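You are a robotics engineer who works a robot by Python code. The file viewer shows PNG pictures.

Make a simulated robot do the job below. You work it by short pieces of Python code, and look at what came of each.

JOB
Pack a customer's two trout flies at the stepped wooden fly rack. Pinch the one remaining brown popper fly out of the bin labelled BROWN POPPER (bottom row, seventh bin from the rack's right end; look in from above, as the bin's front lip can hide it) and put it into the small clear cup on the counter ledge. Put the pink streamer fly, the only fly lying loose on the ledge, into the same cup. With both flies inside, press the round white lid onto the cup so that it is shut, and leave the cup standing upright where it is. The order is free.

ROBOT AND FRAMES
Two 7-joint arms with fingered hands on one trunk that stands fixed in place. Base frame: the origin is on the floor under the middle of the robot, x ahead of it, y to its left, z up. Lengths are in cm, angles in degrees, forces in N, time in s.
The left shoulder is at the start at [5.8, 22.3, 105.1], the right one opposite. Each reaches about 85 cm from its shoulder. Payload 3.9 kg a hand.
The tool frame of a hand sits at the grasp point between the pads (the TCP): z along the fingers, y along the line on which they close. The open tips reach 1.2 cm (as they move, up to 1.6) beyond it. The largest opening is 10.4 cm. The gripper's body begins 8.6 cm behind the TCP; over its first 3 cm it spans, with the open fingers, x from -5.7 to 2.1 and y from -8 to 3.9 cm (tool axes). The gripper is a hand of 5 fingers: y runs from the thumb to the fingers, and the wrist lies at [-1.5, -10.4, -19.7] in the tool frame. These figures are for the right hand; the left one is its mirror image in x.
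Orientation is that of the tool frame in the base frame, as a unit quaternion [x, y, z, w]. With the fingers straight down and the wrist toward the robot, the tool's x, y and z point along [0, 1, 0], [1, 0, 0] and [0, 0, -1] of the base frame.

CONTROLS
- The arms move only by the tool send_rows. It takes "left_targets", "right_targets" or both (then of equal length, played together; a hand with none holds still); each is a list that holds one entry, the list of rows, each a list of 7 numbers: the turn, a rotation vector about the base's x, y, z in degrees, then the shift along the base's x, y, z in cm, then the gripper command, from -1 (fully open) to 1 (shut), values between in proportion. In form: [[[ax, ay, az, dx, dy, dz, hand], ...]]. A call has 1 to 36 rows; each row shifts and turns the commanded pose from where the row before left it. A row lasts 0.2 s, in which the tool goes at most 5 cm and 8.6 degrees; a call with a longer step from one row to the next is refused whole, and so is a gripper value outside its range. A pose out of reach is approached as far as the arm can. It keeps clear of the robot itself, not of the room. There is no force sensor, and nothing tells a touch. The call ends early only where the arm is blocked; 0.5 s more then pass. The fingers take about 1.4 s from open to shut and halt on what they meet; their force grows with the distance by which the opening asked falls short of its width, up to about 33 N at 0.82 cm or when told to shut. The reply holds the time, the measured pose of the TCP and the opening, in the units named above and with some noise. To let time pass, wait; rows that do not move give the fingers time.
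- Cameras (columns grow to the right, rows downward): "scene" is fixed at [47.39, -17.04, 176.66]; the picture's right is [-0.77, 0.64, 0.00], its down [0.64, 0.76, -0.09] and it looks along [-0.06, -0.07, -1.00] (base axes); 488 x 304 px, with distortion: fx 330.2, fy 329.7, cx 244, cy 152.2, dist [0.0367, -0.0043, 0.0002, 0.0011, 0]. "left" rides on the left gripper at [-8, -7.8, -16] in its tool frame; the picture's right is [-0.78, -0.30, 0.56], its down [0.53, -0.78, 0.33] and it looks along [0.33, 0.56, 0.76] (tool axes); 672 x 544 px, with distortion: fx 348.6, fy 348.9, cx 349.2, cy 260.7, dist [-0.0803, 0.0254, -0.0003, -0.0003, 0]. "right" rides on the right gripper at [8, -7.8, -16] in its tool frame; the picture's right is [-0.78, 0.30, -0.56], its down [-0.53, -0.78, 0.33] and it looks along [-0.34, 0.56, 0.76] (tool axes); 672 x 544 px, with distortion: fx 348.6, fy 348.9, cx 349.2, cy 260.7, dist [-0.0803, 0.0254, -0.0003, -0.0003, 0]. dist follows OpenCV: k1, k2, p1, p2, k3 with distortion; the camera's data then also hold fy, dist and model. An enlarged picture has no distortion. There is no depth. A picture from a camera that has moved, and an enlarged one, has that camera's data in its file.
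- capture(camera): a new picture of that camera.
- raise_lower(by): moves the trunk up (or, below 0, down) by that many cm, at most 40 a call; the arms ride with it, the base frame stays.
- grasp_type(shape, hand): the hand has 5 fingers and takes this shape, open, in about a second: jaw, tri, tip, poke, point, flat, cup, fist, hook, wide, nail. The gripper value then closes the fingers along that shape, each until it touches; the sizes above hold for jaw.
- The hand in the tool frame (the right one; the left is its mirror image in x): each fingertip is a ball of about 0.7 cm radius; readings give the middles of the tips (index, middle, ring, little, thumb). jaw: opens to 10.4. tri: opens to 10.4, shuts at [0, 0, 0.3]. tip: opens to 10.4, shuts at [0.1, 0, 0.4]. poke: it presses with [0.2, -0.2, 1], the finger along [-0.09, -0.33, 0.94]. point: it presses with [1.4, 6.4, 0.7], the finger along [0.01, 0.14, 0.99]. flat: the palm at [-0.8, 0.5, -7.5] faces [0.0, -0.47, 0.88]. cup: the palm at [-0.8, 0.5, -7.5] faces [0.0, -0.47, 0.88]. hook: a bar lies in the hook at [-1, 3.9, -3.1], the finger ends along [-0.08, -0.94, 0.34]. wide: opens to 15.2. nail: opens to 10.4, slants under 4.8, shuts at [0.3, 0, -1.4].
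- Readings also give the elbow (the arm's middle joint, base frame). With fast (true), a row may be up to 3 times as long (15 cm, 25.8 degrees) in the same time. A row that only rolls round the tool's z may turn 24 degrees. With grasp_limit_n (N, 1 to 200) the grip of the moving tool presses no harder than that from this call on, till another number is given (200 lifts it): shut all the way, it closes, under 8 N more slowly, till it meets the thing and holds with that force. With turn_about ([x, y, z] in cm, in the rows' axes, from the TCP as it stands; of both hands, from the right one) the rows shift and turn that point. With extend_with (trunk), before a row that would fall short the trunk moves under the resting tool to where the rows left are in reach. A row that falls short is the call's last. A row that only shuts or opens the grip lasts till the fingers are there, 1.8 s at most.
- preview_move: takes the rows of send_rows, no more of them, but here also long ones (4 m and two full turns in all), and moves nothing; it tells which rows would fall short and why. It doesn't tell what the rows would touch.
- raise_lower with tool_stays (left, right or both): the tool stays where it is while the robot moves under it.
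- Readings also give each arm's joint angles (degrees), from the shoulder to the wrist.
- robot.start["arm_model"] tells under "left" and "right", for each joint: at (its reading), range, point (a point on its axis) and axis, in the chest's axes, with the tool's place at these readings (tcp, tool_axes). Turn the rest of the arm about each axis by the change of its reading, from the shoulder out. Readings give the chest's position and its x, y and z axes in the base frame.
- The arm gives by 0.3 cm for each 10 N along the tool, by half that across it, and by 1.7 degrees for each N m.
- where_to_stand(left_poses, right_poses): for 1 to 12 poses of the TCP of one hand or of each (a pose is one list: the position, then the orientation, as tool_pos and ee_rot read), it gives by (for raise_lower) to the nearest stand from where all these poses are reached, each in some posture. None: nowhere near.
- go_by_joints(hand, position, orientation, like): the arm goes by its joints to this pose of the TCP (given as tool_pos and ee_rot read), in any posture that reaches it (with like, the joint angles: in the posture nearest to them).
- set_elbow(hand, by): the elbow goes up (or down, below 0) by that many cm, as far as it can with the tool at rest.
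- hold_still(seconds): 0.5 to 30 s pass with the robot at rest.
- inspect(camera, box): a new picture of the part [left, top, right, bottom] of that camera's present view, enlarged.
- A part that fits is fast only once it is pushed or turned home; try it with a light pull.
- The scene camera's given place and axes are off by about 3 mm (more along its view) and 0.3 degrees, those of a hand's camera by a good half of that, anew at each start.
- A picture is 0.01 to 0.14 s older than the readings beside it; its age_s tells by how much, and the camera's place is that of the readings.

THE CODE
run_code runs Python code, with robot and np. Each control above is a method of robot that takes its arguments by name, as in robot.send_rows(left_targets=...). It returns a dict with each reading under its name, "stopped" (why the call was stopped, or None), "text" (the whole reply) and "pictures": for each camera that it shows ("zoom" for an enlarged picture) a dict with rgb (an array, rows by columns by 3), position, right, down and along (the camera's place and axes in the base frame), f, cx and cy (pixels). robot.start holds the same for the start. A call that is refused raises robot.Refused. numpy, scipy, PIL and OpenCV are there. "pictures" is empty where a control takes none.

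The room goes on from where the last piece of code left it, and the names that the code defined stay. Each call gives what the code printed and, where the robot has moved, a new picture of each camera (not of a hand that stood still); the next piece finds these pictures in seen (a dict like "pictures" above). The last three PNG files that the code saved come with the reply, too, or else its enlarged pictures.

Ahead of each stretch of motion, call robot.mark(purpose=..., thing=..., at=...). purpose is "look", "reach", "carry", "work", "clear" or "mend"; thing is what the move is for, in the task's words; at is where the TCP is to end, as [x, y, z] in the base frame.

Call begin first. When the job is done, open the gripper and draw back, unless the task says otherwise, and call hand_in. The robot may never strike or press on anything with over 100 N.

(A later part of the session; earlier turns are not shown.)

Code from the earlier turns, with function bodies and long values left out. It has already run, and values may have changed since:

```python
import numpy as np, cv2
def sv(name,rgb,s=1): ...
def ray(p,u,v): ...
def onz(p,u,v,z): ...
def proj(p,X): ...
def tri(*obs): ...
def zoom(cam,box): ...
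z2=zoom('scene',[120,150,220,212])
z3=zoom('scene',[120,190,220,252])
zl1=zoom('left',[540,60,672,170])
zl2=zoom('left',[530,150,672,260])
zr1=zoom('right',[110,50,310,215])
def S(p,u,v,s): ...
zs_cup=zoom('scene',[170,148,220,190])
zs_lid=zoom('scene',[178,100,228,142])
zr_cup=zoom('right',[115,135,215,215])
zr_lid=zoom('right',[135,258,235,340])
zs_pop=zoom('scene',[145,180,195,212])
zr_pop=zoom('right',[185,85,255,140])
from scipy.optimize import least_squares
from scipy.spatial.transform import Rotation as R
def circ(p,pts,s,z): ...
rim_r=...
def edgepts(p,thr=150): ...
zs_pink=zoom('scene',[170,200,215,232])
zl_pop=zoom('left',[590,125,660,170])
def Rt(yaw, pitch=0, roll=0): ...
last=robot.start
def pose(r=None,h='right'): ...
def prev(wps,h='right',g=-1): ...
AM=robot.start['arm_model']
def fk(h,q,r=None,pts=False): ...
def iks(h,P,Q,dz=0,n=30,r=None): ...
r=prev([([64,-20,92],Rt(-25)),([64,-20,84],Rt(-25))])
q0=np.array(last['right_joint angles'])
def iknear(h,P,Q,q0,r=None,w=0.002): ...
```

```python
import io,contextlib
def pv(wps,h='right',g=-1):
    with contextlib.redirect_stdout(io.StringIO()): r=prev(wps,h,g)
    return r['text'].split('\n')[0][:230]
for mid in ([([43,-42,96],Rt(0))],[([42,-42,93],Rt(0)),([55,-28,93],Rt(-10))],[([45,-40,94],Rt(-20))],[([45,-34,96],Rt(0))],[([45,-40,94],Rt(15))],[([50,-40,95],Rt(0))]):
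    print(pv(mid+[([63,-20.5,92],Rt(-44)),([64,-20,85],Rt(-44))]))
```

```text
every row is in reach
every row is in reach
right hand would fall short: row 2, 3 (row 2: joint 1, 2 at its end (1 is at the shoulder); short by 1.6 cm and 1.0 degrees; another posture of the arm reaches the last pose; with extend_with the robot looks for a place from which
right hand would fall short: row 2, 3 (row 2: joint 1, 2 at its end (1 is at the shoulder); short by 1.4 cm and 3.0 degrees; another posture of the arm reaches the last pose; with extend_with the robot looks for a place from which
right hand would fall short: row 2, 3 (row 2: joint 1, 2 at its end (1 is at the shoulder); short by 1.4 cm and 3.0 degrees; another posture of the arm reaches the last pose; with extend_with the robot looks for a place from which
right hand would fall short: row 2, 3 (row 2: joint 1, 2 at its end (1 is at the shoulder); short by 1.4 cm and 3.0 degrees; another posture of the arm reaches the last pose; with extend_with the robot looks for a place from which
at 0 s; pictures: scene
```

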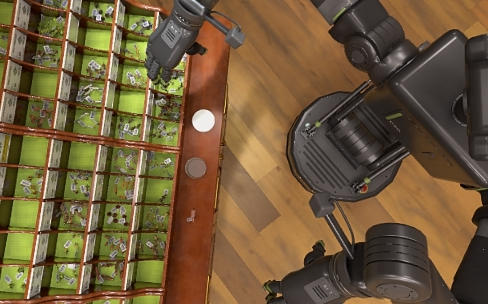

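```python
from scipy.interpolate import PchipInterpolator
G=lambda gap: float(np.clip(1-2*gap/10.4,-1,1))
cmd={'right':[*pose(),-1.0],'left':[*pose(h='left'),-1.0]}
def mkrows(wps,h='right',v=3.5,w=6.5,n=None,ease=True,st=None):
    # wps: list of (pos,rot,grip)
    p0,q0,g0=st or cmd[h]
    Ps=[np.array(p0,float)];Vs=[np.zeros(3)];Gs=[g0];T=[0]
    for P,Q,g in wps:
        P=np.array(P,float);V=(Q*q0.inv()).as_rotvec()
        T.append(T[-1]+max(np.linalg.norm(P-Ps[-1])/v,np.degrees(np.linalg.norm(V-Vs[-1]))/w,1e-3))
        Ps.append(P);Vs.append(V);Gs.append(Gs[-1] if g is None else g)
    f=PchipInterpolator(T,np.c_[Ps,Vs,Gs])
    N=n or max(1,int(np.ceil(T[-1]+(1.5 if ease else 0))))
    while True:
        s=np.linspace(0,1,N+1)
        if ease and N>2:
            sp=np.minimum(1,np.minimum(np.arange(N)+1,N-np.arange(N))/2.5);s=np.r_[0,np.cumsum(sp)]/sp.sum()
        Y=f(s*T[-1]);rows=[]
        for a,b in zip(Y[:-1],Y[1:]):
            dr=np.degrees((R.from_rotvec(b[3:6])*R.from_rotvec(a[3:6]).inv()).as_rotvec())
            rows.append([*map(float,dr),*map(float,b[:3]-a[:3]),float(np.clip(b[6],-1,1))])
        A=np.array(rows)
        if np.linalg.norm(A[:,:3],axis=1).max()<8.5 and np.linalg.norm(A[:,3:6],axis=1).max()<4.9: break
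        N+=1
    return rows,[Ps[-1],wps[-1][1],Gs[-1]]
LOG=[]
def show(r,h='right'):
    p,q=pose(r,h);c=cmd[h]
    print('t',r['time_s'],'stopped',r['stopped'],'pos',p,'err',p-c[0],np.degrees((q*c[1].inv()).as_rotvec()),'gap',r[h+'_finger_gap'])
    print(' tips',r[h+'_fingertips'],'q',r[h+'_joint angles'],'elbow',r[h+'_elbow'],'chest',r['chest position'])
def go(wps,h='right',extra=0,kw={},**k):
    global last
    rows,end=mkrows(wps,h,**k)
    rows+= [[0,0,0,0,0,0,rows[-1][6]]]*extra
    r=robot.send_rows(**{h+'_targets':[rows]},**kw);last=r;cmd[h]=end;LOG.append(r);show(r,h)
    if r['stopped'] or 'short' in r['text']: print(r['text'])
    return r
def pvrows(rows,h='right'):
    return robot.preview_move(**{h+'_targets':[rows]})['text'].split('\n')[0][:300]
wp1=[([42.8,-42,96],Rt(0),G(7)),([53,-30.5,94],Rt(-14),G(3.5)),([63.6,-20.2,90],Rt(-44),G(2.2))]
rows,end=mkrows(wp1);print(len(rows),pvrows(rows))
more,_=[],0
p,q,_=end
for P,Q in [([64,-20,85],Rt(-44)),([64,-20,92],Rt(-44)),([55,-29,90],Rt(-44)),([67.5,-28.4,96],Rt(-55)),([67.5,-28.4,86],Rt(-60)),([67.5,-28.4,86],Rt(-80)),([67.5,-28.4,95],Rt(-60)),([55,-29,90],Rt(-44)),([45.3,-38.3,90],Rt(-20)),([45.3,-38.3,85],Rt(-20))]:
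    more.append([*map(float,np.degrees((Q*q.inv()).as_rotvec())),*map(float,np.array(P)-p),0.5]);p,q=np.array(P),Q
print(pvrows(rows+more))
```

```text
14 right hand would fall short: row 13, 14 (row 13: joint 1, 2 at its end (1 is at the shoulder); short by 0.6 cm and 1.0 degrees; another posture of the arm reaches the last pose; with extend_with the robot looks for a place from which the rows are in reach)
right hand would fall short: row 13, 14, 15, 16, 18, 19, 20, 21 (row 13: joint 1, 2 at its end (1 is at the shoulder); short by 0.6 cm and 1.0 degrees; another posture of the arm reaches the last pose; with extend_with the robot looks for a place from which the rows are in reach)
at 0 s; pictures: scene
```

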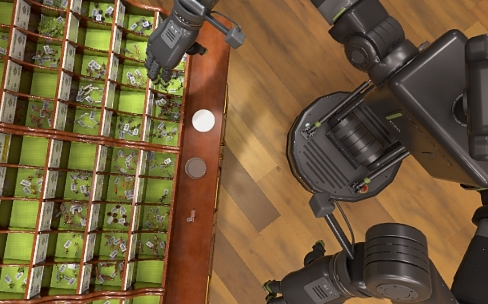

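```python
for wp in ([([42,-43,94],Rt(0),G(7)),([52,-31,92.5],Rt(-10),G(3.5)),([63.6,-20.2,90],Rt(-44),G(2.2))],
           [([41,-43,95],Rt(-5),G(7)),([50,-31,92.5],Rt(-15),G(3.5)),([63.6,-20.2,90],Rt(-44),G(2.2))],
           [([40,-42,94],Rt(0),G(7)),([50,-31,92.5],Rt(-10),G(3.5)),([63.6,-20.2,90],Rt(-44),G(2.2))]):
    rows,end=mkrows(wp);print(len(rows),pvrows(rows+more))
```

```text
15 every row is in reach
14 right hand would fall short: row 13, 14, 15, 16, 18, 19, 20, 21 (row 13: joint 1, 2 at its end (1 is at the shoulder); short by 0.5 cm and 1.0 degrees; another posture of the arm reaches the last pose; with extend_with the robot looks for a place from which the rows are in reach)
15 every row is in reach
at 0 s; pictures: scene
```

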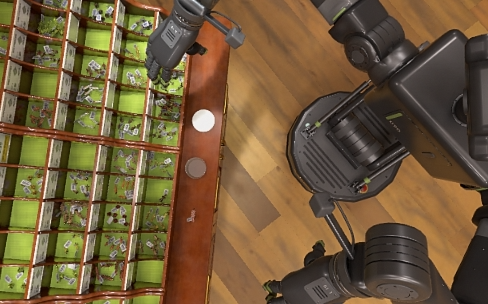

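```python
wp=[([41,-42.5,93.5],Rt(0),G(7)),([51.5,-31,92.5],Rt(-10),G(3.5)),([63.7,-19.9,89.5],Rt(-44),G(2.2))]
rows,end=mkrows(wp);t=pvrows(rows+more);print(t)
if t.startswith('every'):
    robot.mark(purpose='reach',thing='pink streamer fly',at=[63.7,-19.9,89.5])
    r=robot.grasp_type(shape='nail',hand='right');print(r['text'])
    r=go(wp)
```

```text
every row is in reach
time_s: 0.9
left_tool_pos: [50.32, -0.17, 116.28]
left_ee_rot: [0.708, 0.707, -0.001, -0.001]
left_finger_gap: 10.35
left_shape: jaw
left_fingertips: [[-0.56, 5.77, 0.36], [1.12, 5.96, 0.45], [2.86, 5.99, 0.01], [4.35, 5.67, -1.91], [0.05, -5.9, 0.21]]
left_joint angles: [120.9, 8.3, -58.1, 80.8, 68.0, -115.3, 63.1]
left_elbow: [35.62, 25.31, 118.06]
right_tool_pos: [41.75, -45.51, 105.37]
right_ee_rot: [0.707, 0.708, 0.0, -0.001]
right_finger_gap: 10.31
right_shape: nail
right_fingertips: [[0.02, 5.77, 0.31], [-0.89, -0.26, -4.43], [-2.5, -0.8, -5.07], [-3.58, -0.88, -5.54], [0.0, -5.92, 0.23]]
right_joint angles: [21.2, 95.7, 22.9, 107.1, 94.2, -86.1, 19.3]
right_elbow: [6.77, -55.01, 109.6]
trunk travel left (down, up): [-17.5, 21.6]
chest position: [2.1, -0.19, 105.75]
chest axes: [[0.9858, 0.0003, -0.1678], [0.0, 1.0, 0.0022], [0.1678, -0.0021, 0.9858]]
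t 5.2 stopped None pos [ 63.61 -19.76  89.65] err [-0.09  0.14  0.15] [ 0.15 -0.06  0.05] gap 2.2
 tips [[0.3, 1.84, -1.29], [-0.89, -0.5, -4.76], [-2.52, -0.7, -5.41], [-3.6, -0.82, -5.99], [0.25, -1.92, -1.47]] q [79.9, 20.9, -49.1, 83.0, 23.3, -114.0, 73.7] elbow [35.49, -32.6, 95.77] chest [2.1, -0.14, 105.66]
at 5 s; pictures: scene, right
```

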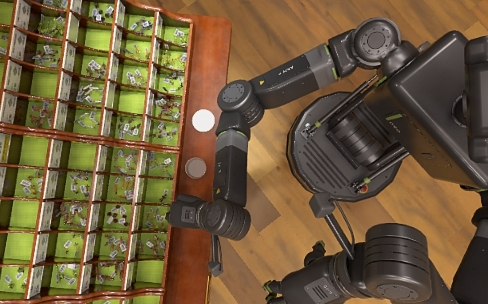

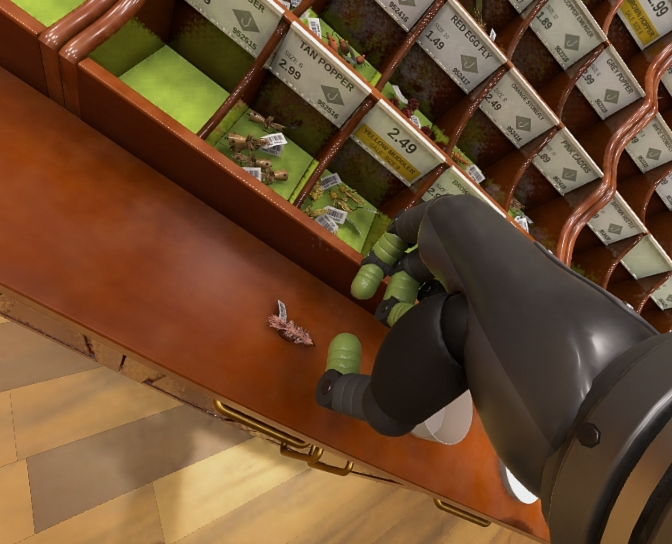

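```python
P1=dict(seen);r1=last
za=zoom('right',[250,230,450,430]); zb=zoom('right',[250,285,340,360]); zc=zoom('scene',[150,170,270,250])
sv('a.png',za['rgb'],1.5);sv('b.png',zb['rgb'],1.5);sv('c.png',zc['rgb'],2)
p,q=pose()
for t in last['right_fingertips']: print(proj(za,p+q.apply(t))*1.5)
print(P1['right']['position'])
```

```text
[[548.81 233.69]]
[[753.2  375.78]]
[[895.23 449.78]]
[[1001.26  496.39]]
[[474.52 486.47]]
[ 63.55  -8.66 105.65]
at 5 s; pictures: a.png, b.png, c.png
```

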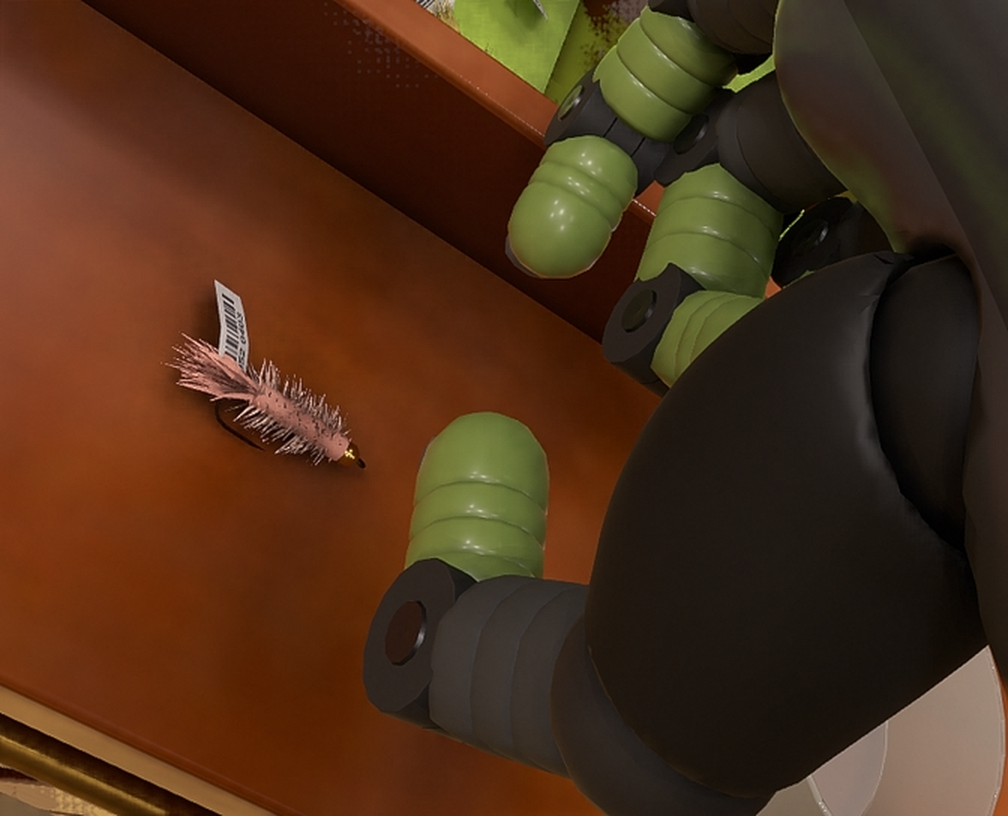

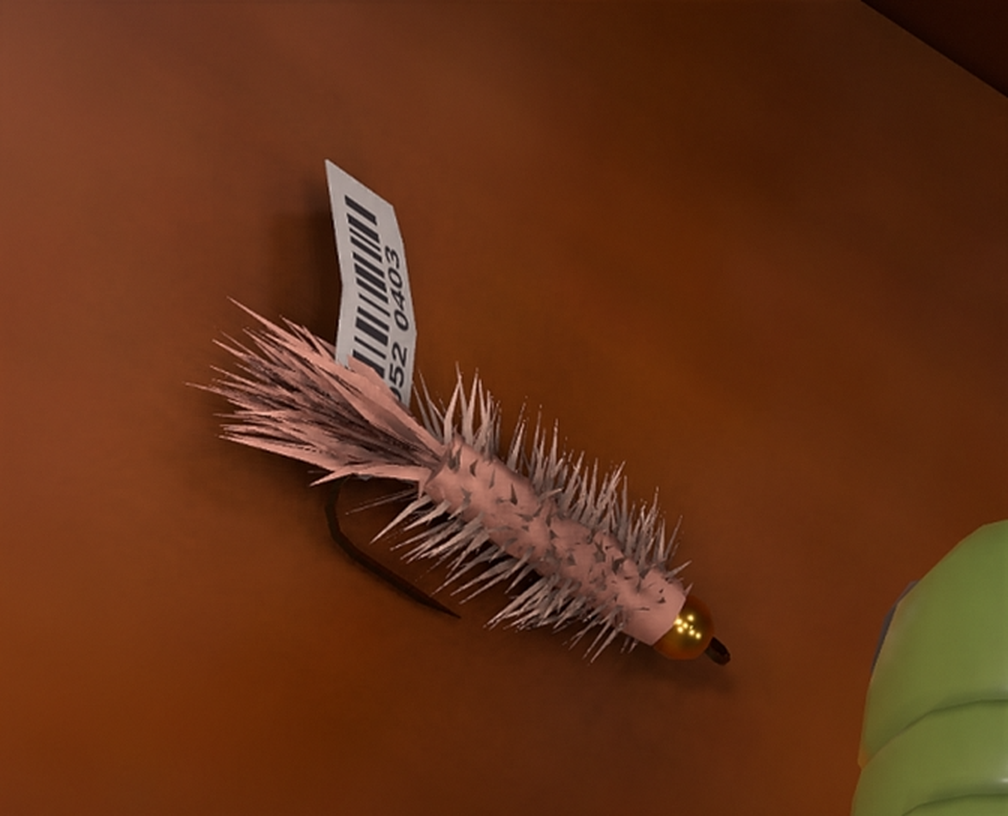

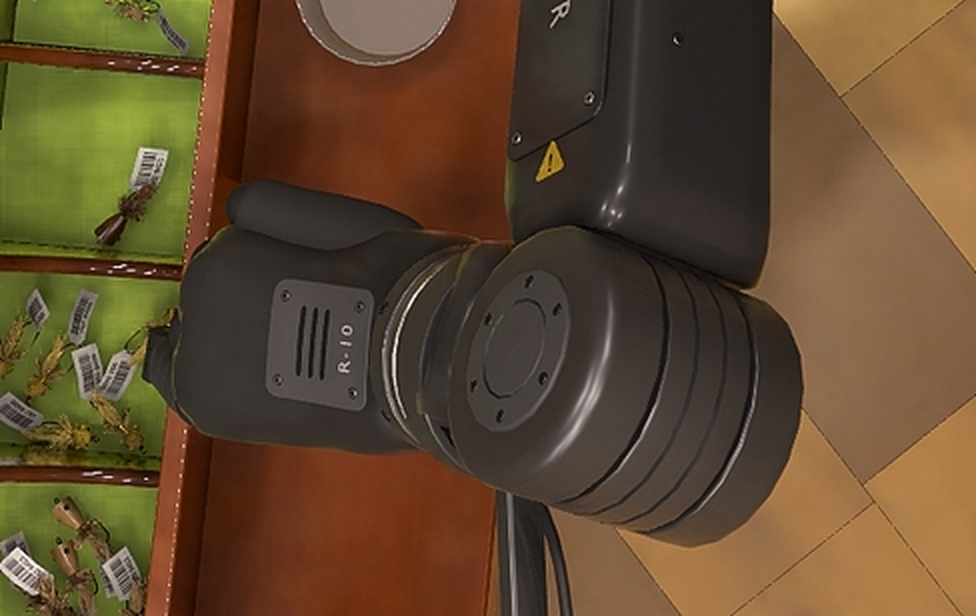

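```python
# views: id -> (camera name, tool pose or None)
VIEW={'s':('scene',None),'l0':('left',pose(robot.start,'left')),'r0':('right',pose(robot.start)),'r1':('right',pose(r1))}
OBS={
'bead':[('s',S(zs_pink,513,182,2)),('l0',S(zl2,356,451,1.5)),('r0',S(zr1,143,235,1.5)),('r1',S(zb,682,627,1.5))],
'tagA':[('s',S(zs_pink,388,421,2)),('l0',S(zl2,172,374,1.5)),('r0',S(zr1,177,121,1.5)),('r1',S(zb,326,159,1.5))],
'tagB':[('s',S(zs_pink,382,364,2)),('l0',S(zl2,215,377,1.5)),('r0',S(zr1,192,165,1.5)),('r1',S(zb,393,204,1.5))],
'ptagA':[('s',S(zs_pop,388,174,2)),('l0',S(zl_pop,714,380,1.5)),('r0',S(zr_pop,484,549,1.5))],
'ptagB':[('s',S(zs_pop,461,182,2)),('l0',S(zl_pop,682,500,1.5)),('r0',S(zr_pop,364,572,1.5))],
'peye1':[('s',S(zs_pop,293,378,2)),('l0',S(zl_pop,326,334,1.5)),('r0',S(zr_pop,503,329,1.5))],
'peye2':[('s',S(zs_pop,335,402,2)),('l0',S(zl_pop,270,408,1.5)),('r0',S(zr_pop,423,323,1.5))],
'pneck':[('s',S(zs_pop,347,341,2)),('l0',S(zl_pop,380,402,1.5)),('r0',S(zr_pop,437,385,1.5))],
'binBL':[('s',S(z2,242,505,2)),('l0',S(zl1,536,436,1.5)),('r0',S(zr_pop,886,361,1.5))],
}
zd=zoom('right',[180,0,480,240]); ze=zoom('left',[440,50,672,180]) 
sv('a.png',zd['rgb'],1.5); sv('b.png',ze['rgb'],1.5)
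zf=zoom('scene',[110,190,190,290]); sv('c.png',zf['rgb'],2)
```

```text
at 5 s; pictures: a.png, b.png, c.png
```

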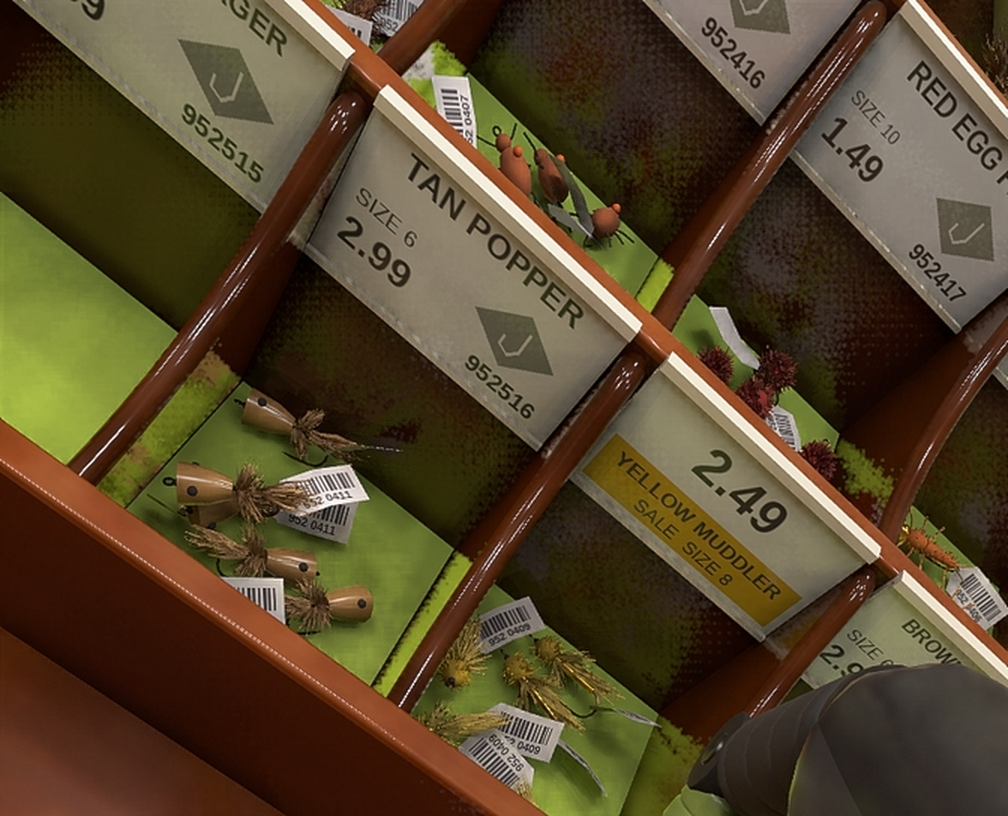

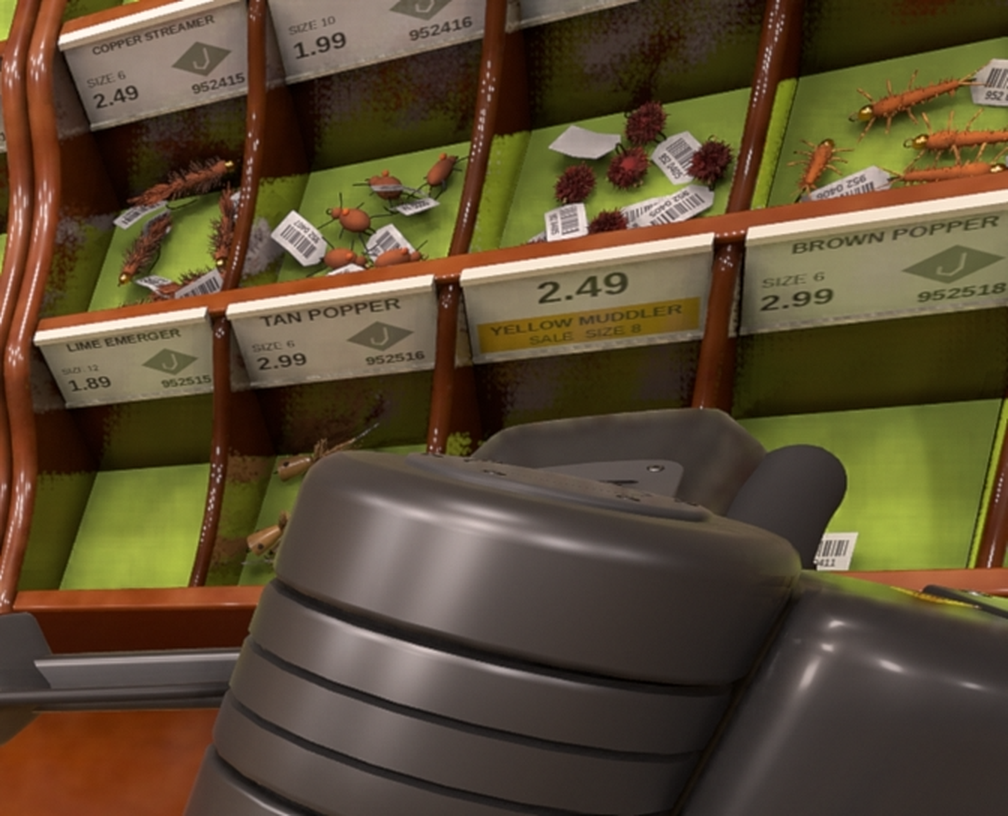

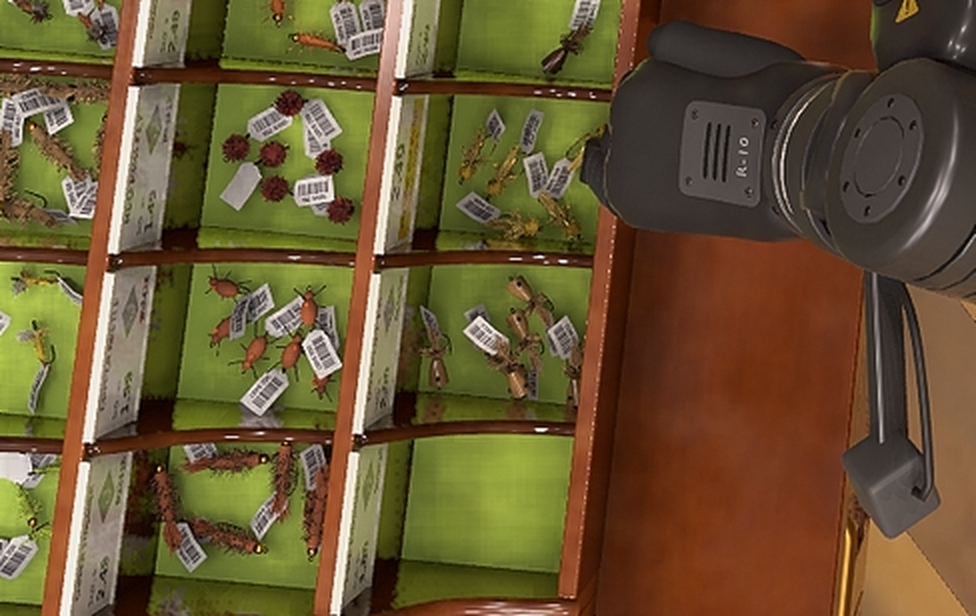

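```python
OBS.update({
'tanTL':[('r1',S(zd,388,85,1.5)),('l0',S(ze,229,304,1.5)),('s',S(zf,354,433,2))],
'tanTR':[('r1',S(zd,642,324,1.5)),('l0',S(ze,432,275,1.5)),('s',S(z3,109,436,2))],
'yelTL':[('r1',S(zd,673,352,1.5)),('l0',S(ze,463,269,1.5)),('s',S(z3,114,404,2))],
'yelTR':[('r1',S(zd,882,546,1.5)),('l0',S(zl1,505,119,1.5)),('s',S(z3,144,156,2)),('r0',S(zr1,793,69,1.5))],
'brTL':[('r1',S(zd,903,571,1.5)),('l0',S(zl1,563,114,1.5)),('s',S(z2,150,517,2)),('r0',S(zr1,802,96,1.5))],
'brTR':[('s',S(z2,176,273,2)),('r0',S(zr1,878,309,1.5))],
})
CIRC={'rim':[('r0',zr_cup,rim_r,1.5),('s',zs_cup,[(496+152*np.cos(a),291+152*np.sin(a)) for a in np.linspace(0,6,8)],2)],
      'lid':[('r0',zr_lid,edgepts(zr_lid,130)[::10],1),('s',zs_lid,edgepts(zs_lid,130)[::6],1)]}
CIRC0={'rim':[55,-29,87,2.83],'lid':[45.3,-38.3,84.5,3.15]}
CAL={'scene':np.zeros(6),'left':np.zeros(6),'right':np.zeros(6)}
def corr(view,o,d,cal,ve=None):
    cam,tp=VIEW[view] if isinstance(view,str) else view;e=cal[cam]
    Rm=np.eye(3) if tp is None else tp[1].as_matrix()
    o2=o+Rm@e[:3];d2=R.from_rotvec(Rm@np.radians(e[3:])).apply(d)
    if ve is not None: o2=o2+ve[:3];d2=R.from_rotvec(np.radians(ve[3:])).apply(d2)
    return o2,d2
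VE={}
def BA(extra=None):
    names=list(OBS);vs=[v for v in VIEW if v!='s'];cn=list(CIRC)
    RAYS={k:[(v,)+ray(*s)+(s[0]['f'],) for v,s in OBS[k]] for k in names}
    CR={k:[(v,np.array(p['position'],float),np.array([ray(*S(p,a,b,s))[1] for a,b in pts])) for v,p,pts,s in CIRC[k]] for k in cn}
    X0=np.concatenate([tri(*[s for v,s in OBS[k]])[0] for k in names])
    x0=np.r_[np.zeros(18+6*len(vs)),X0,np.concatenate([CIRC0[k] for k in cn])]
    def un(x):
        cal={'scene':x[:6],'left':x[6:12],'right':x[12:18]};ve={v:x[18+6*i:24+6*i] for i,v in enumerate(vs)}
        o=18+6*len(vs);X={k:x[o+3*i:o+3*i+3] for i,k in enumerate(names)};o+=3*len(names)
        return cal,ve,X,{k:x[o+4*i:o+4*i+4] for i,k in enumerate(cn)}
    def f(x):
        cal,ve,X,C=un(x);res=[cal['scene']/[.3,.3,.6,.3,.3,.3],cal['left']/.17,cal['right']/.17]+[ve[v]/[.03,.03,.03,.07,.07,.07] for v in vs]
        for k in names:
            for v,o,d,ff in RAYS[k]:
                o,d=corr(v,o,d,cal,ve.get(v));e=X[k]-o;res.append((e-d*(e@d))/0.03)
        for k in cn:
            for v,o,d in CR[k]:
                o,d=corr(v,o,d,cal,ve.get(v));Y=o+d*((C[k][2]-o[2])/d[:,2:3]);res.append((np.linalg.norm(Y[:,:2]-C[k][:2],axis=1)-C[k][3])/0.04)
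        res.append([(X[k][2]-X['brTL'][2])/0.03 for k in ['tanTL','tanTR','yelTL','yelTR','brTR']])
        if extra: res.append(extra(cal,ve,X,C))
        return np.concatenate(res)
    s=least_squares(f,x0,loss='soft_l1',f_scale=2);cal,ve,X,C=un(s.x);CAL.update(cal);VE.update(ve)
    sd=un(np.sqrt(np.diag(np.linalg.inv(s.jac.T@s.jac))))
    print('cost',s.cost,len(s.fun),cal)
    return X,C,sd
X,C,sd=BA()
UW=lambda P:np.array([(P[0]+P[1])/2**.5,(P[0]-P[1])/2**.5,P[2]])
for k in X: print(k,X[k],sd[2][k],'uw',UW(X[k]))
print(C,sd[3])
def cray(view,s): 
    return corr(view,*ray(*s),CAL,VE.get(view) if isinstance(view,str) else None)
def conz(view,s,z):
    o,d=cray(view,s);return o+d*(z-o[2])/d[2]
def ctri(*obs):
    A=np.zeros((3,3));b=np.zeros(3);rs=[]
    for v,s in obs:
        o,d=cray(v,s);M=np.eye(3)-np.outer(d,d);A+=M;b+=M@o;rs.append((o,M))
    Y=np.linalg.solve(A,b);return Y,[round(float(np.linalg.norm(M@(Y-o))),2) for o,M in rs]
def ccam(view,p):
    q=dict(p);ve=VE.get(view) if isinstance(view,str) else None
    o,D=corr(view,np.array(p['position'],float),np.array([p['right'],p['down'],p['along']],float),CAL,ve)
    q['position']=o;q['right'],q['down'],q['along']=D;return q
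p,q=pose()
for i in (0,4): print(proj(ccam('r1',za),p+q.apply(last['right_fingertips'][i]))*1.5)
print('body end',ctri(('r1',S(zb,438,468,1.5)),('s',S(zs_pink,493,330,2))))
print('hook tip',ctri(('r1',S(zb,459,616,1.5)),('l0',S(zl2,274,477,1.5))))
```

```text
cost 17.830963189057584 249 {'scene': array([ 0.51,  0.05, -0.05, -0.14,  0.  ,  0.2 ]), 'left': array([ 0.02, -0.07, -0.1 ,  0.01,  0.03, -0.02]), 'right': array([ 0.12, -0.01,  0.1 ,  0.16,  0.04, -0.07])}
bead [ 63.22 -20.6   83.79] [0.1  0.11 0.18] uw [30.14 59.27 83.79]
tagA [ 66.72 -19.13  83.89] [0.1  0.11 0.19] uw [33.65 60.71 83.89]
tagB [ 66.42 -19.81  83.26] [0.1  0.11 0.19] uw [32.96 60.97 83.26]
ptagA [ 65.4  -29.79  86.32] [0.1  0.1  0.18] uw [25.18 67.31 86.32]
ptagB [ 64.78 -29.11  85.83] [0.1  0.1  0.18] uw [25.22 66.39 85.83]
peye1 [ 68.37 -28.52  85.56] [0.1  0.1  0.19] uw [28.18 68.51 85.56]
peye2 [ 68.22 -27.91  85.15] [0.1  0.1  0.19] uw [28.5  67.98 85.15]
pneck [ 67.5  -28.42  85.4 ] [0.1  0.1  0.19] uw [27.63 67.83 85.4 ]
binBL [ 71.95 -30.93  84.75] [0.1  0.1  0.19] uw [29.01 72.74 84.75]
tanTL [ 81.81 -21.03  92.85] [0.11 0.1  0.17] uw [42.98 72.73 92.85]
tanTR [ 77.43 -25.47  92.83] [0.1  0.1  0.17] uw [36.74 72.76 92.83]
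yelTL [ 76.84 -26.06  92.85] [0.1  0.1  0.17] uw [35.91 72.76 92.85]
yelTR [ 72.43 -30.47  92.86] [0.09 0.1  0.17] uw [29.67 72.76 92.86]
brTL [ 71.86 -30.98  92.84] [0.09 0.1  0.17] uw [28.9  72.72 92.84]
brTR [ 67.48 -35.44  92.85] [0.09 0.09 0.17] uw [22.65 72.77 92.85]
{'rim': array([ 55.4 , -28.98,  86.1 ,   2.87]), 'lid': array([ 45.38, -38.25,  84.12,   3.17])} {'rim': array([0.1 , 0.11, 0.17, 0.01]), 'lid': array([0.11, 0.11, 0.2 , 0.01])}
[[562.32 234.99]]
[[489.1  488.21]]
body end (array([ 64.67, -19.12,  84.17]), [0.04, 0.04])
hook tip (array([ 63.75, -19.3 ,  83.47]), [0.01, 0.01])
at 5 s; pictures: none, as the robot has not moved
```

```python
def intool(view,s,x,tp=None):
    p,q=tp or VIEW[view][1];o,d=cray(view,s);o=q.inv().apply(o-p);d=q.inv().apply(d);return o+d*(x-o[0])/d[0]
print('thumb IP cap',intool('r1',S(za,406,632,1.5),1.1))
print('thumb IP outer',intool('r1',S(za,366,690,1.5),0.9))
print('index DIP cap',intool('r1',S(za,572,103,1.5),1.0))
print('index DIP outer',intool('r1',S(za,548,130,1.5),0.8))
print('mid DIP cap',intool('r1',S(za,640,310,1.5),-0.2))
print('mid PIP cap',intool('r1',S(za,692,135,1.5),-0.2))
print('idx PIP outer',intool('r1',S(zd,690,770,1.5),0.9))
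for z in (93,94.5,96): print('idx back',z,UW(conz('s',S(zc,145,360,2),z)))
print('ledge/wall line',UW(conz('r1',S(za,85,0,1.5),83.3)),UW(conz('r1',S(za,600,340,1.5),83.3)),UW(conz('s',S(zs_pink,160,384,2),83.3)),UW(conz('r0',S(zr_cup,800,290,1.5),83.3)))
for z in (87.5,87.8,88.1): print('lip',z,[UW(conz(*a,z)) for a in [('s',S(zs_pop,520,250,2)),('s',S(zs_pop,583,250,2)),('r0',S(zr_pop,220,290,1.5)),('r0',S(zr_pop,110,290,1.5)),('l0',S(zl_pop,500,507,1.5)),('l0',S(zl_pop,500,600,1.5))]])
zg=zoom('right',[330,170,470,330]); sv('a.png',zg['rgb'],1.5)
```

```text
thumb IP cap [ 1.1  -4.1  -2.27]
thumb IP outer [ 0.9  -4.61 -1.43]
index DIP cap [ 1.    3.55 -1.62]
index DIP outer [ 0.8   3.56 -0.78]
mid DIP cap [-0.2   0.49 -2.9 ]
mid PIP cap [-0.2   3.25 -2.95]
idx PIP outer [ 0.9   5.34 -2.58]
idx back 93 [31.72 64.8  93.  ]
idx back 94.5 [31.54 64.46 94.5 ]
idx back 96 [31.36 64.12 96.  ]
ledge/wall line [37.92 64.22 83.3 ] [25.74 64.27 83.3 ] [33.52 64.13 83.3 ] [21.57 64.25 83.3 ]
lip 87.5 [array([26.02, 65.09, 87.5 ]), array([25.94, 64.21, 87.5 ]), array([26.61, 65.2 , 87.5 ]), array([26.48, 64.29, 87.5 ]), array([26.43, 65.26, 87.5 ]), array([26.27, 64.31, 87.5 ])]
lip 87.8 [array([26.  , 65.02, 87.8 ]), array([25.93, 64.15, 87.8 ]), array([26.35, 65.07, 87.8 ]), array([26.23, 64.17, 87.8 ]), array([26.42, 65.07, 87.8 ]), array([26.26, 64.12, 87.8 ])]
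lip 88.1 [array([25.99, 64.96, 88.1 ]), array([25.91, 64.09, 88.1 ]), array([26.09, 64.94, 88.1 ]), array([25.97, 64.05, 88.1 ]), array([26.4 , 64.87, 88.1 ]), array([26.25, 63.93, 88.1 ])]
at 5 s; pictures: a.png
```

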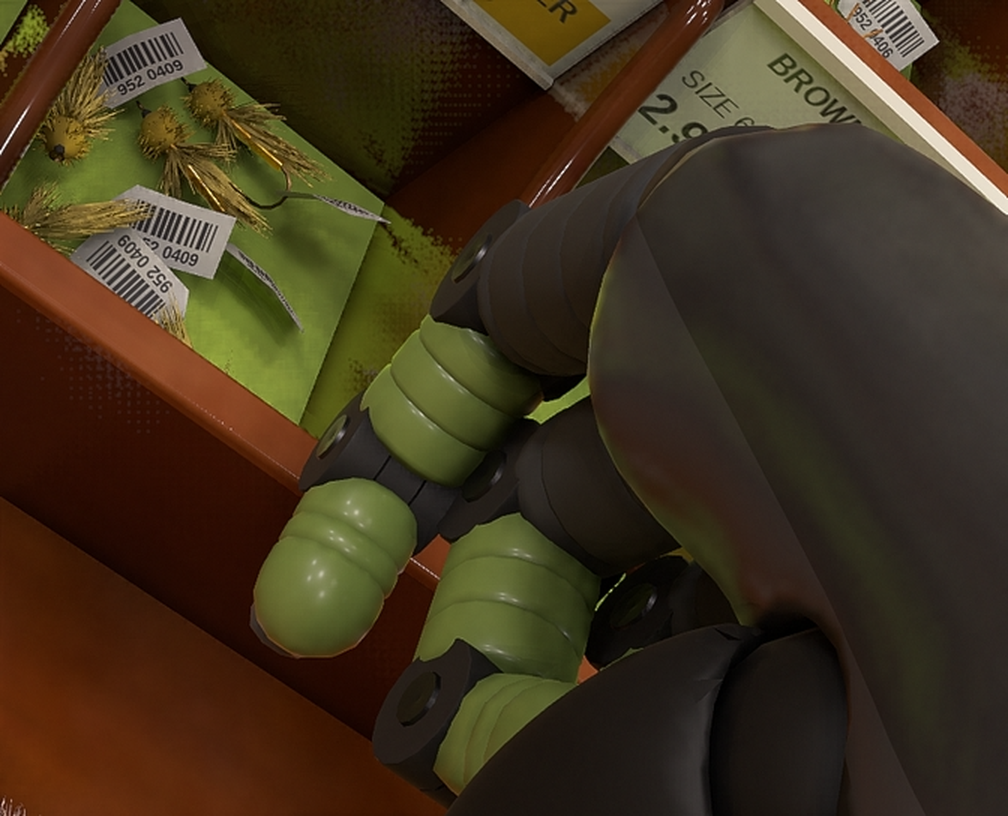

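```python
robot.mark(purpose='reach',thing='pink streamer fly',at=[63.9,-19.6,88.3])
r=robot.grasp_type(shape='tip',hand='right');last=r;cmd['right'][2]=-1.0;show(r)
r=go([([63.85,-19.65,89.4],Rt(-44),G(4)),([63.9,-19.6,88.3],Rt(-44),G(2.0))],n=6,extra=1)
r2=r;VIEW['r2']=('right',pose(r2))
za2=zoom('right',[250,190,470,420]); zc2=zoom('scene',[150,190,230,240])
sv('a.png',za2['rgb'],1.5);sv('b.png',zc2['rgb'],2)
```

```text
t 6.1 stopped None pos [ 63.62 -19.77  89.66] err [-0.08  0.13  0.16] [0.11 0.04 0.05] gap 10.08
 tips [[-0.07, 5.64, 0.35], [-0.89, -0.5, -4.76], [-2.52, -0.7, -5.41], [-3.6, -0.82, -5.99], [0.06, -5.95, 0.21]] q [80.0, 20.9, -49.1, 83.0, 23.3, -114.0, 73.7] elbow [35.49, -32.6, 95.77] chest [2.11, -0.14, 105.66]
t 8.0 stopped None pos [ 63.86 -19.57  88.48] err [-0.04  0.03  0.18] [0.11 0.04 0.05] gap 1.96
 tips [[0.09, 1.57, 0.41], [-0.89, -0.5, -4.76], [-2.52, -0.7, -5.41], [-3.7, -0.77, -6.16], [0.07, -1.96, 0.31]] q [78.9, 20.4, -49.5, 82.2, 22.6, -112.7, 74.2] elbow [35.57, -32.01, 95.1] chest [2.1, -0.14, 105.66]
at 8 s; pictures: scene, right, a.png, b.png
```

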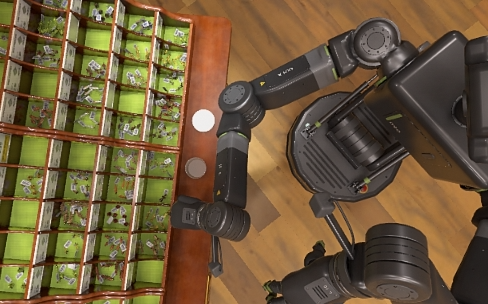

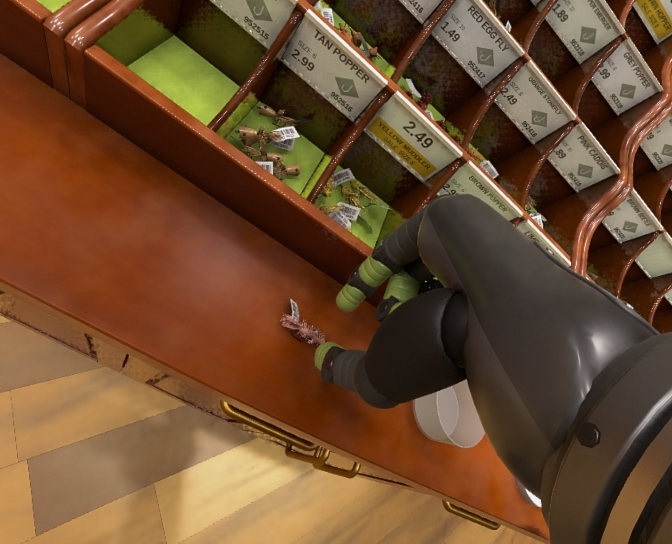

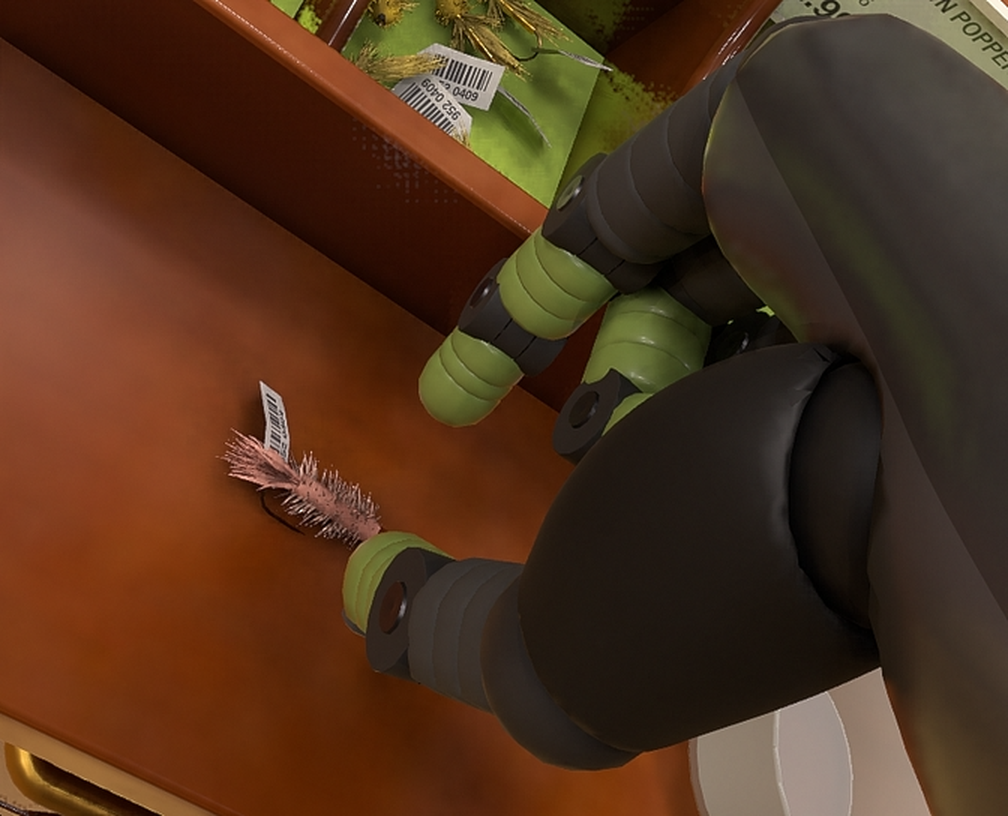

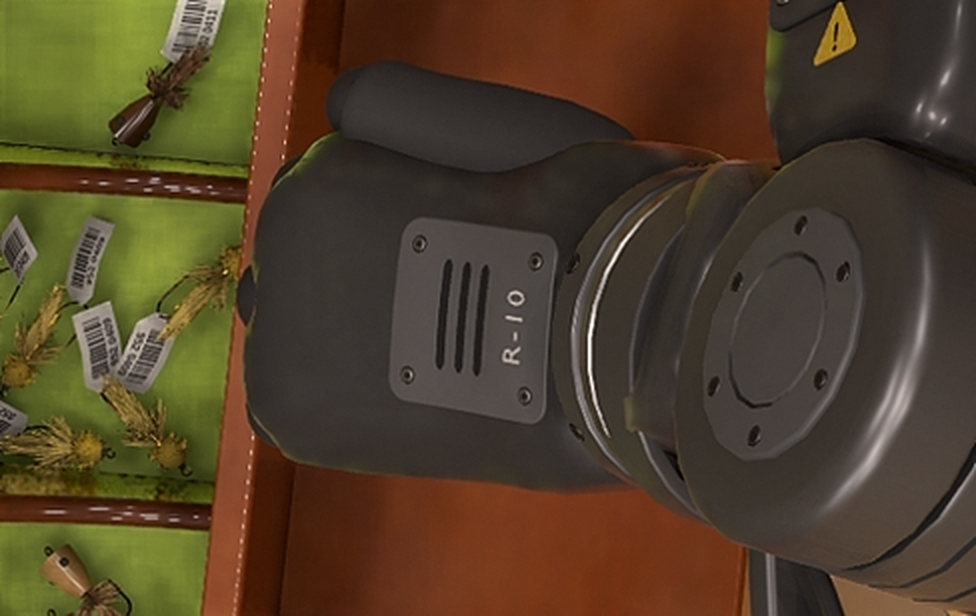

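```python
print('thumb IP cap',intool('r2',S(za2,394,607,1.5),0.95))
print('index DIP cap',intool('r2',S(za2,483,293,1.5),0.9))
print('index PIP cap',intool('r2',S(za2,571,192,1.5),1.1))
print('mid DIP cap',intool('r2',S(za2,585,407,1.5),-0.2))
print('thumb MCP blob',intool('r2',S(za2,570,690,1.5),0.3),intool('r2',S(za2,600,768,1.5),0.3))
print('nail: PIP cap',intool('r1',S(zg,472,262,1.5),1.1))
p,q=pose();cz=ccam('r2',za2)
for i in (0,4): print(proj(cz,p+q.apply(last['right_fingertips'][i]))*1.5)
print('tagA',proj(cz,X['tagA'])*1.5)
print('hand back',UW(conz('s',S(zc2,238,297,2),96)),UW(p))
```

```text
thumb IP cap [ 0.95 -2.81 -1.43]
index DIP cap [ 0.9   2.8  -0.59]
index PIP cap [ 1.1   3.82 -2.76]
mid DIP cap [-0.2   0.63 -2.8 ]
thumb MCP blob [ 0.3  -3.85 -4.86] [ 0.3  -4.69 -5.68]
nail: PIP cap [ 1.1   5.07 -3.56]
[[464.85 394.71]]
[[399.85 591.3 ]]
tagA [[254.23 380.8 ]]
hand back [30.67 63.21 96.  ] [31.32 58.99 88.48]
at 8 s; pictures: none, as the robot has not moved
```

```python
XY=lambda u,w,z:np.array([(u+w)/2**.5,(u-w)/2**.5,z])
T=XY(31.3,59.15,84.4)
robot.mark(purpose='reach',thing='pink streamer fly',at=list(map(float,T)))
r=go([(T,Rt(-44),None)],v=1.2)
r3=r;VIEW['r3']=('right',pose(r3))
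za3=zoom('right',[280,260,420,400]);sv('a.png',za3['rgb'],1.5)
cz=ccam('r3',za3);print(proj(cz,[X['tagA'],X['bead']])*1.5, UW(pose()[0]))
```

```text
t 9.5 stopped None pos [ 63.88 -19.61  84.67] err [-0.08  0.08  0.27] [ 0.04 -0.11  0.05] gap 1.92
 tips [[-0.02, 1.65, 0.32], [-0.89, -0.5, -4.76], [-2.52, -0.7, -5.41], [-3.7, -0.77, -6.16], [0.03, -1.73, 0.31]] q [74.8, 20.9, -50.2, 82.5, 20.7, -109.4, 75.7] elbow [34.64, -32.55, 93.32] chest [2.05, -0.14, 105.67]
[[312.19 141.57]
 [533.73 439.91]] [31.3  59.04 84.67]
at 10 s; pictures: scene, right, a.png
```

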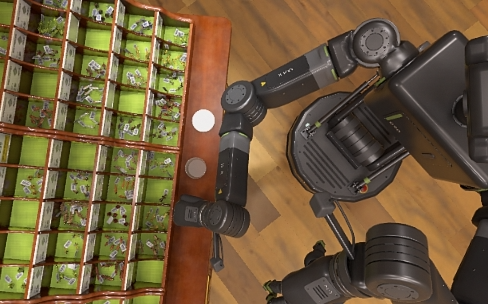

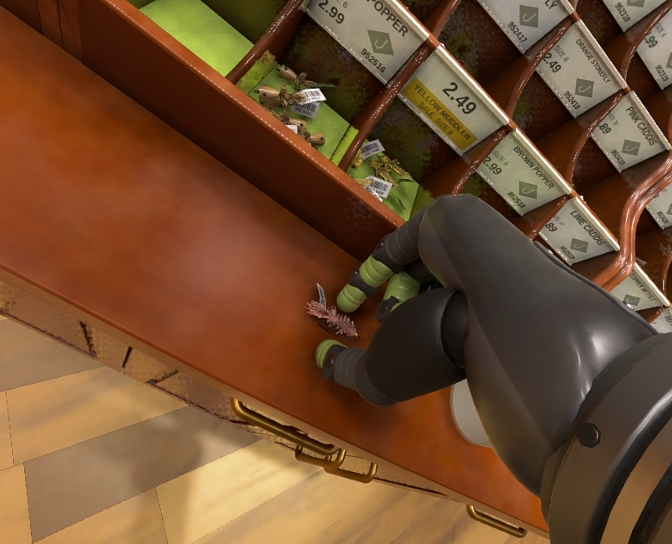

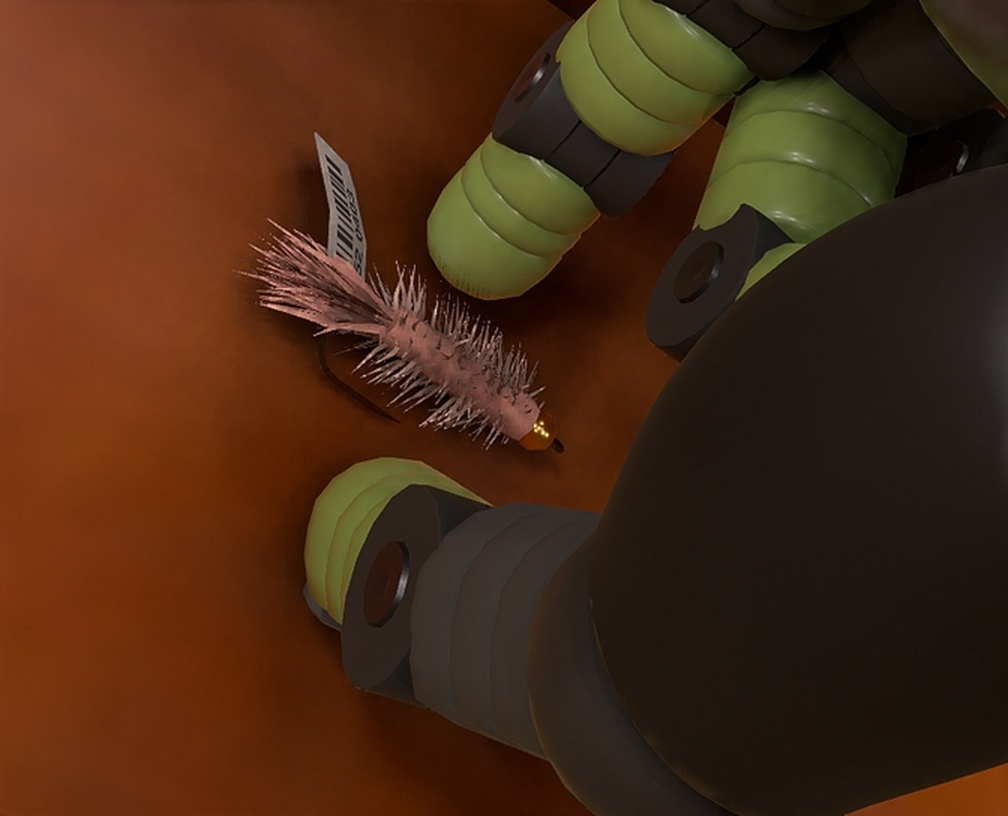

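```python
OBS['bead'].append(('r3',S(za3,539,431,1.5)))
OBS['tagA']+= [('r3',S(za3,315,132,1.5)),('r2',S(za2,261,381,1.5))]
OBS['tagB']+= [('r3',S(za3,348,166,1.5)),('r2',S(za2,278,397,1.5))]
zh=zoom('right',[400,30,640,260]);sv('a.png',zh['rgb'],1.5)
X,C,sd=BA()
for k in ['bead','tagA','tagB','binBL','brTL']: print(k,X[k],sd[2][k],'uw',UW(X[k]))
print(VE)
r=robot.capture(camera='right');print(r['text'])
```

```text
cost 21.625526968997747 276 {'scene': array([ 0.5 ,  0.04, -0.06, -0.15, -0.01,  0.18]), 'left': array([ 0.  , -0.06, -0.1 , -0.01,  0.02, -0.01]), 'right': array([ 0.1 , -0.03,  0.1 ,  0.11,  0.06, -0.06])}
bead [ 63.23 -20.63  83.85] [0.1  0.11 0.17] uw [30.12 59.3  83.85]
tagA [ 66.72 -19.16  83.96] [0.1  0.11 0.17] uw [33.63 60.73 83.96]
tagB [ 66.42 -19.83  83.3 ] [0.1  0.11 0.18] uw [32.94 60.99 83.3 ]
binBL [ 71.94 -30.95  84.81] [0.1  0.1  0.18] uw [28.98 72.75 84.81]
brTL [ 71.85 -31.01  92.89] [0.09 0.09 0.16] uw [28.88 72.73 92.89]
{'l0': array([-0.,  0.,  0.,  0., -0.,  0.]), 'r0': array([-0.01,  0.  , -0.01, -0.01,  0.07,  0.02]), 'r1': array([ 0.01, -0.02,  0.02, -0.06, -0.05, -0.01]), 'r2': array([ 0.02,  0.01, -0.  ,  0.03, -0.04,  0.02]), 'r3': array([-0.03,  0.  , -0.01,  0.01,  0.04, -0.03])}
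taken
at 10 s; pictures: a.png
```

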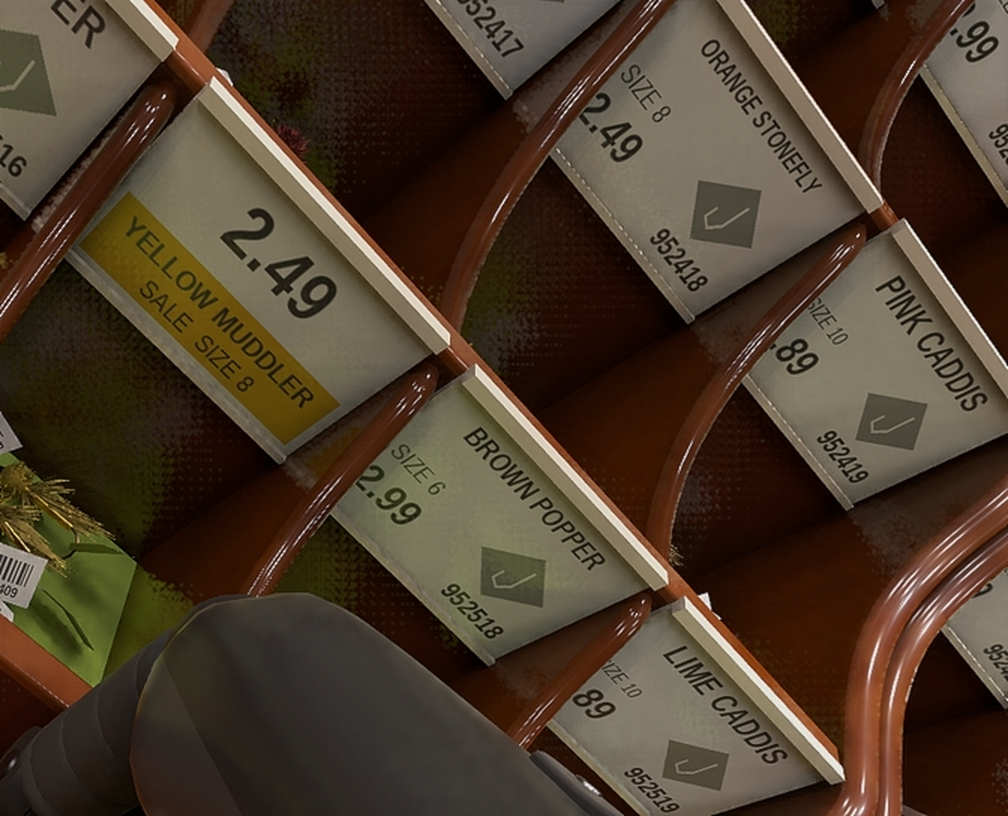

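```python
robot.mark(purpose='reach',thing='pink streamer fly',at=[63.9,-19.6,84.6])
r=robot.send_rows(right_targets=[[[0,0,0,0,0,-0.06,G(1.6)],[0,0,0,0,0,0,1.0]]],grasp_limit_n=6);last=r;cmd['right'][0]=cmd['right'][0]+[0,0,-0.06];cmd['right'][2]=1.0;show(r)
za4=zoom('right',[280,260,420,400]);sv('a.png',za4['rgb'],1.5)
```

```text
t 10.9 stopped None pos [ 63.87 -19.48  84.69] err [-0.09  0.21  0.35] [ 0.2  -0.17  0.05] gap 1.36
 tips [[0.06, 1.02, 0.3], [-0.94, -0.36, -5.63], [-2.4, -0.72, -6.36], [-3.61, -0.72, -6.89], [0.06, -1.22, 0.25]] q [74.8, 20.8, -50.2, 82.3, 20.7, -109.2, 75.6] elbow [34.59, -32.48, 93.09] chest [1.97, -0.08, 105.61]
at 11 s; pictures: scene, right, a.png
```

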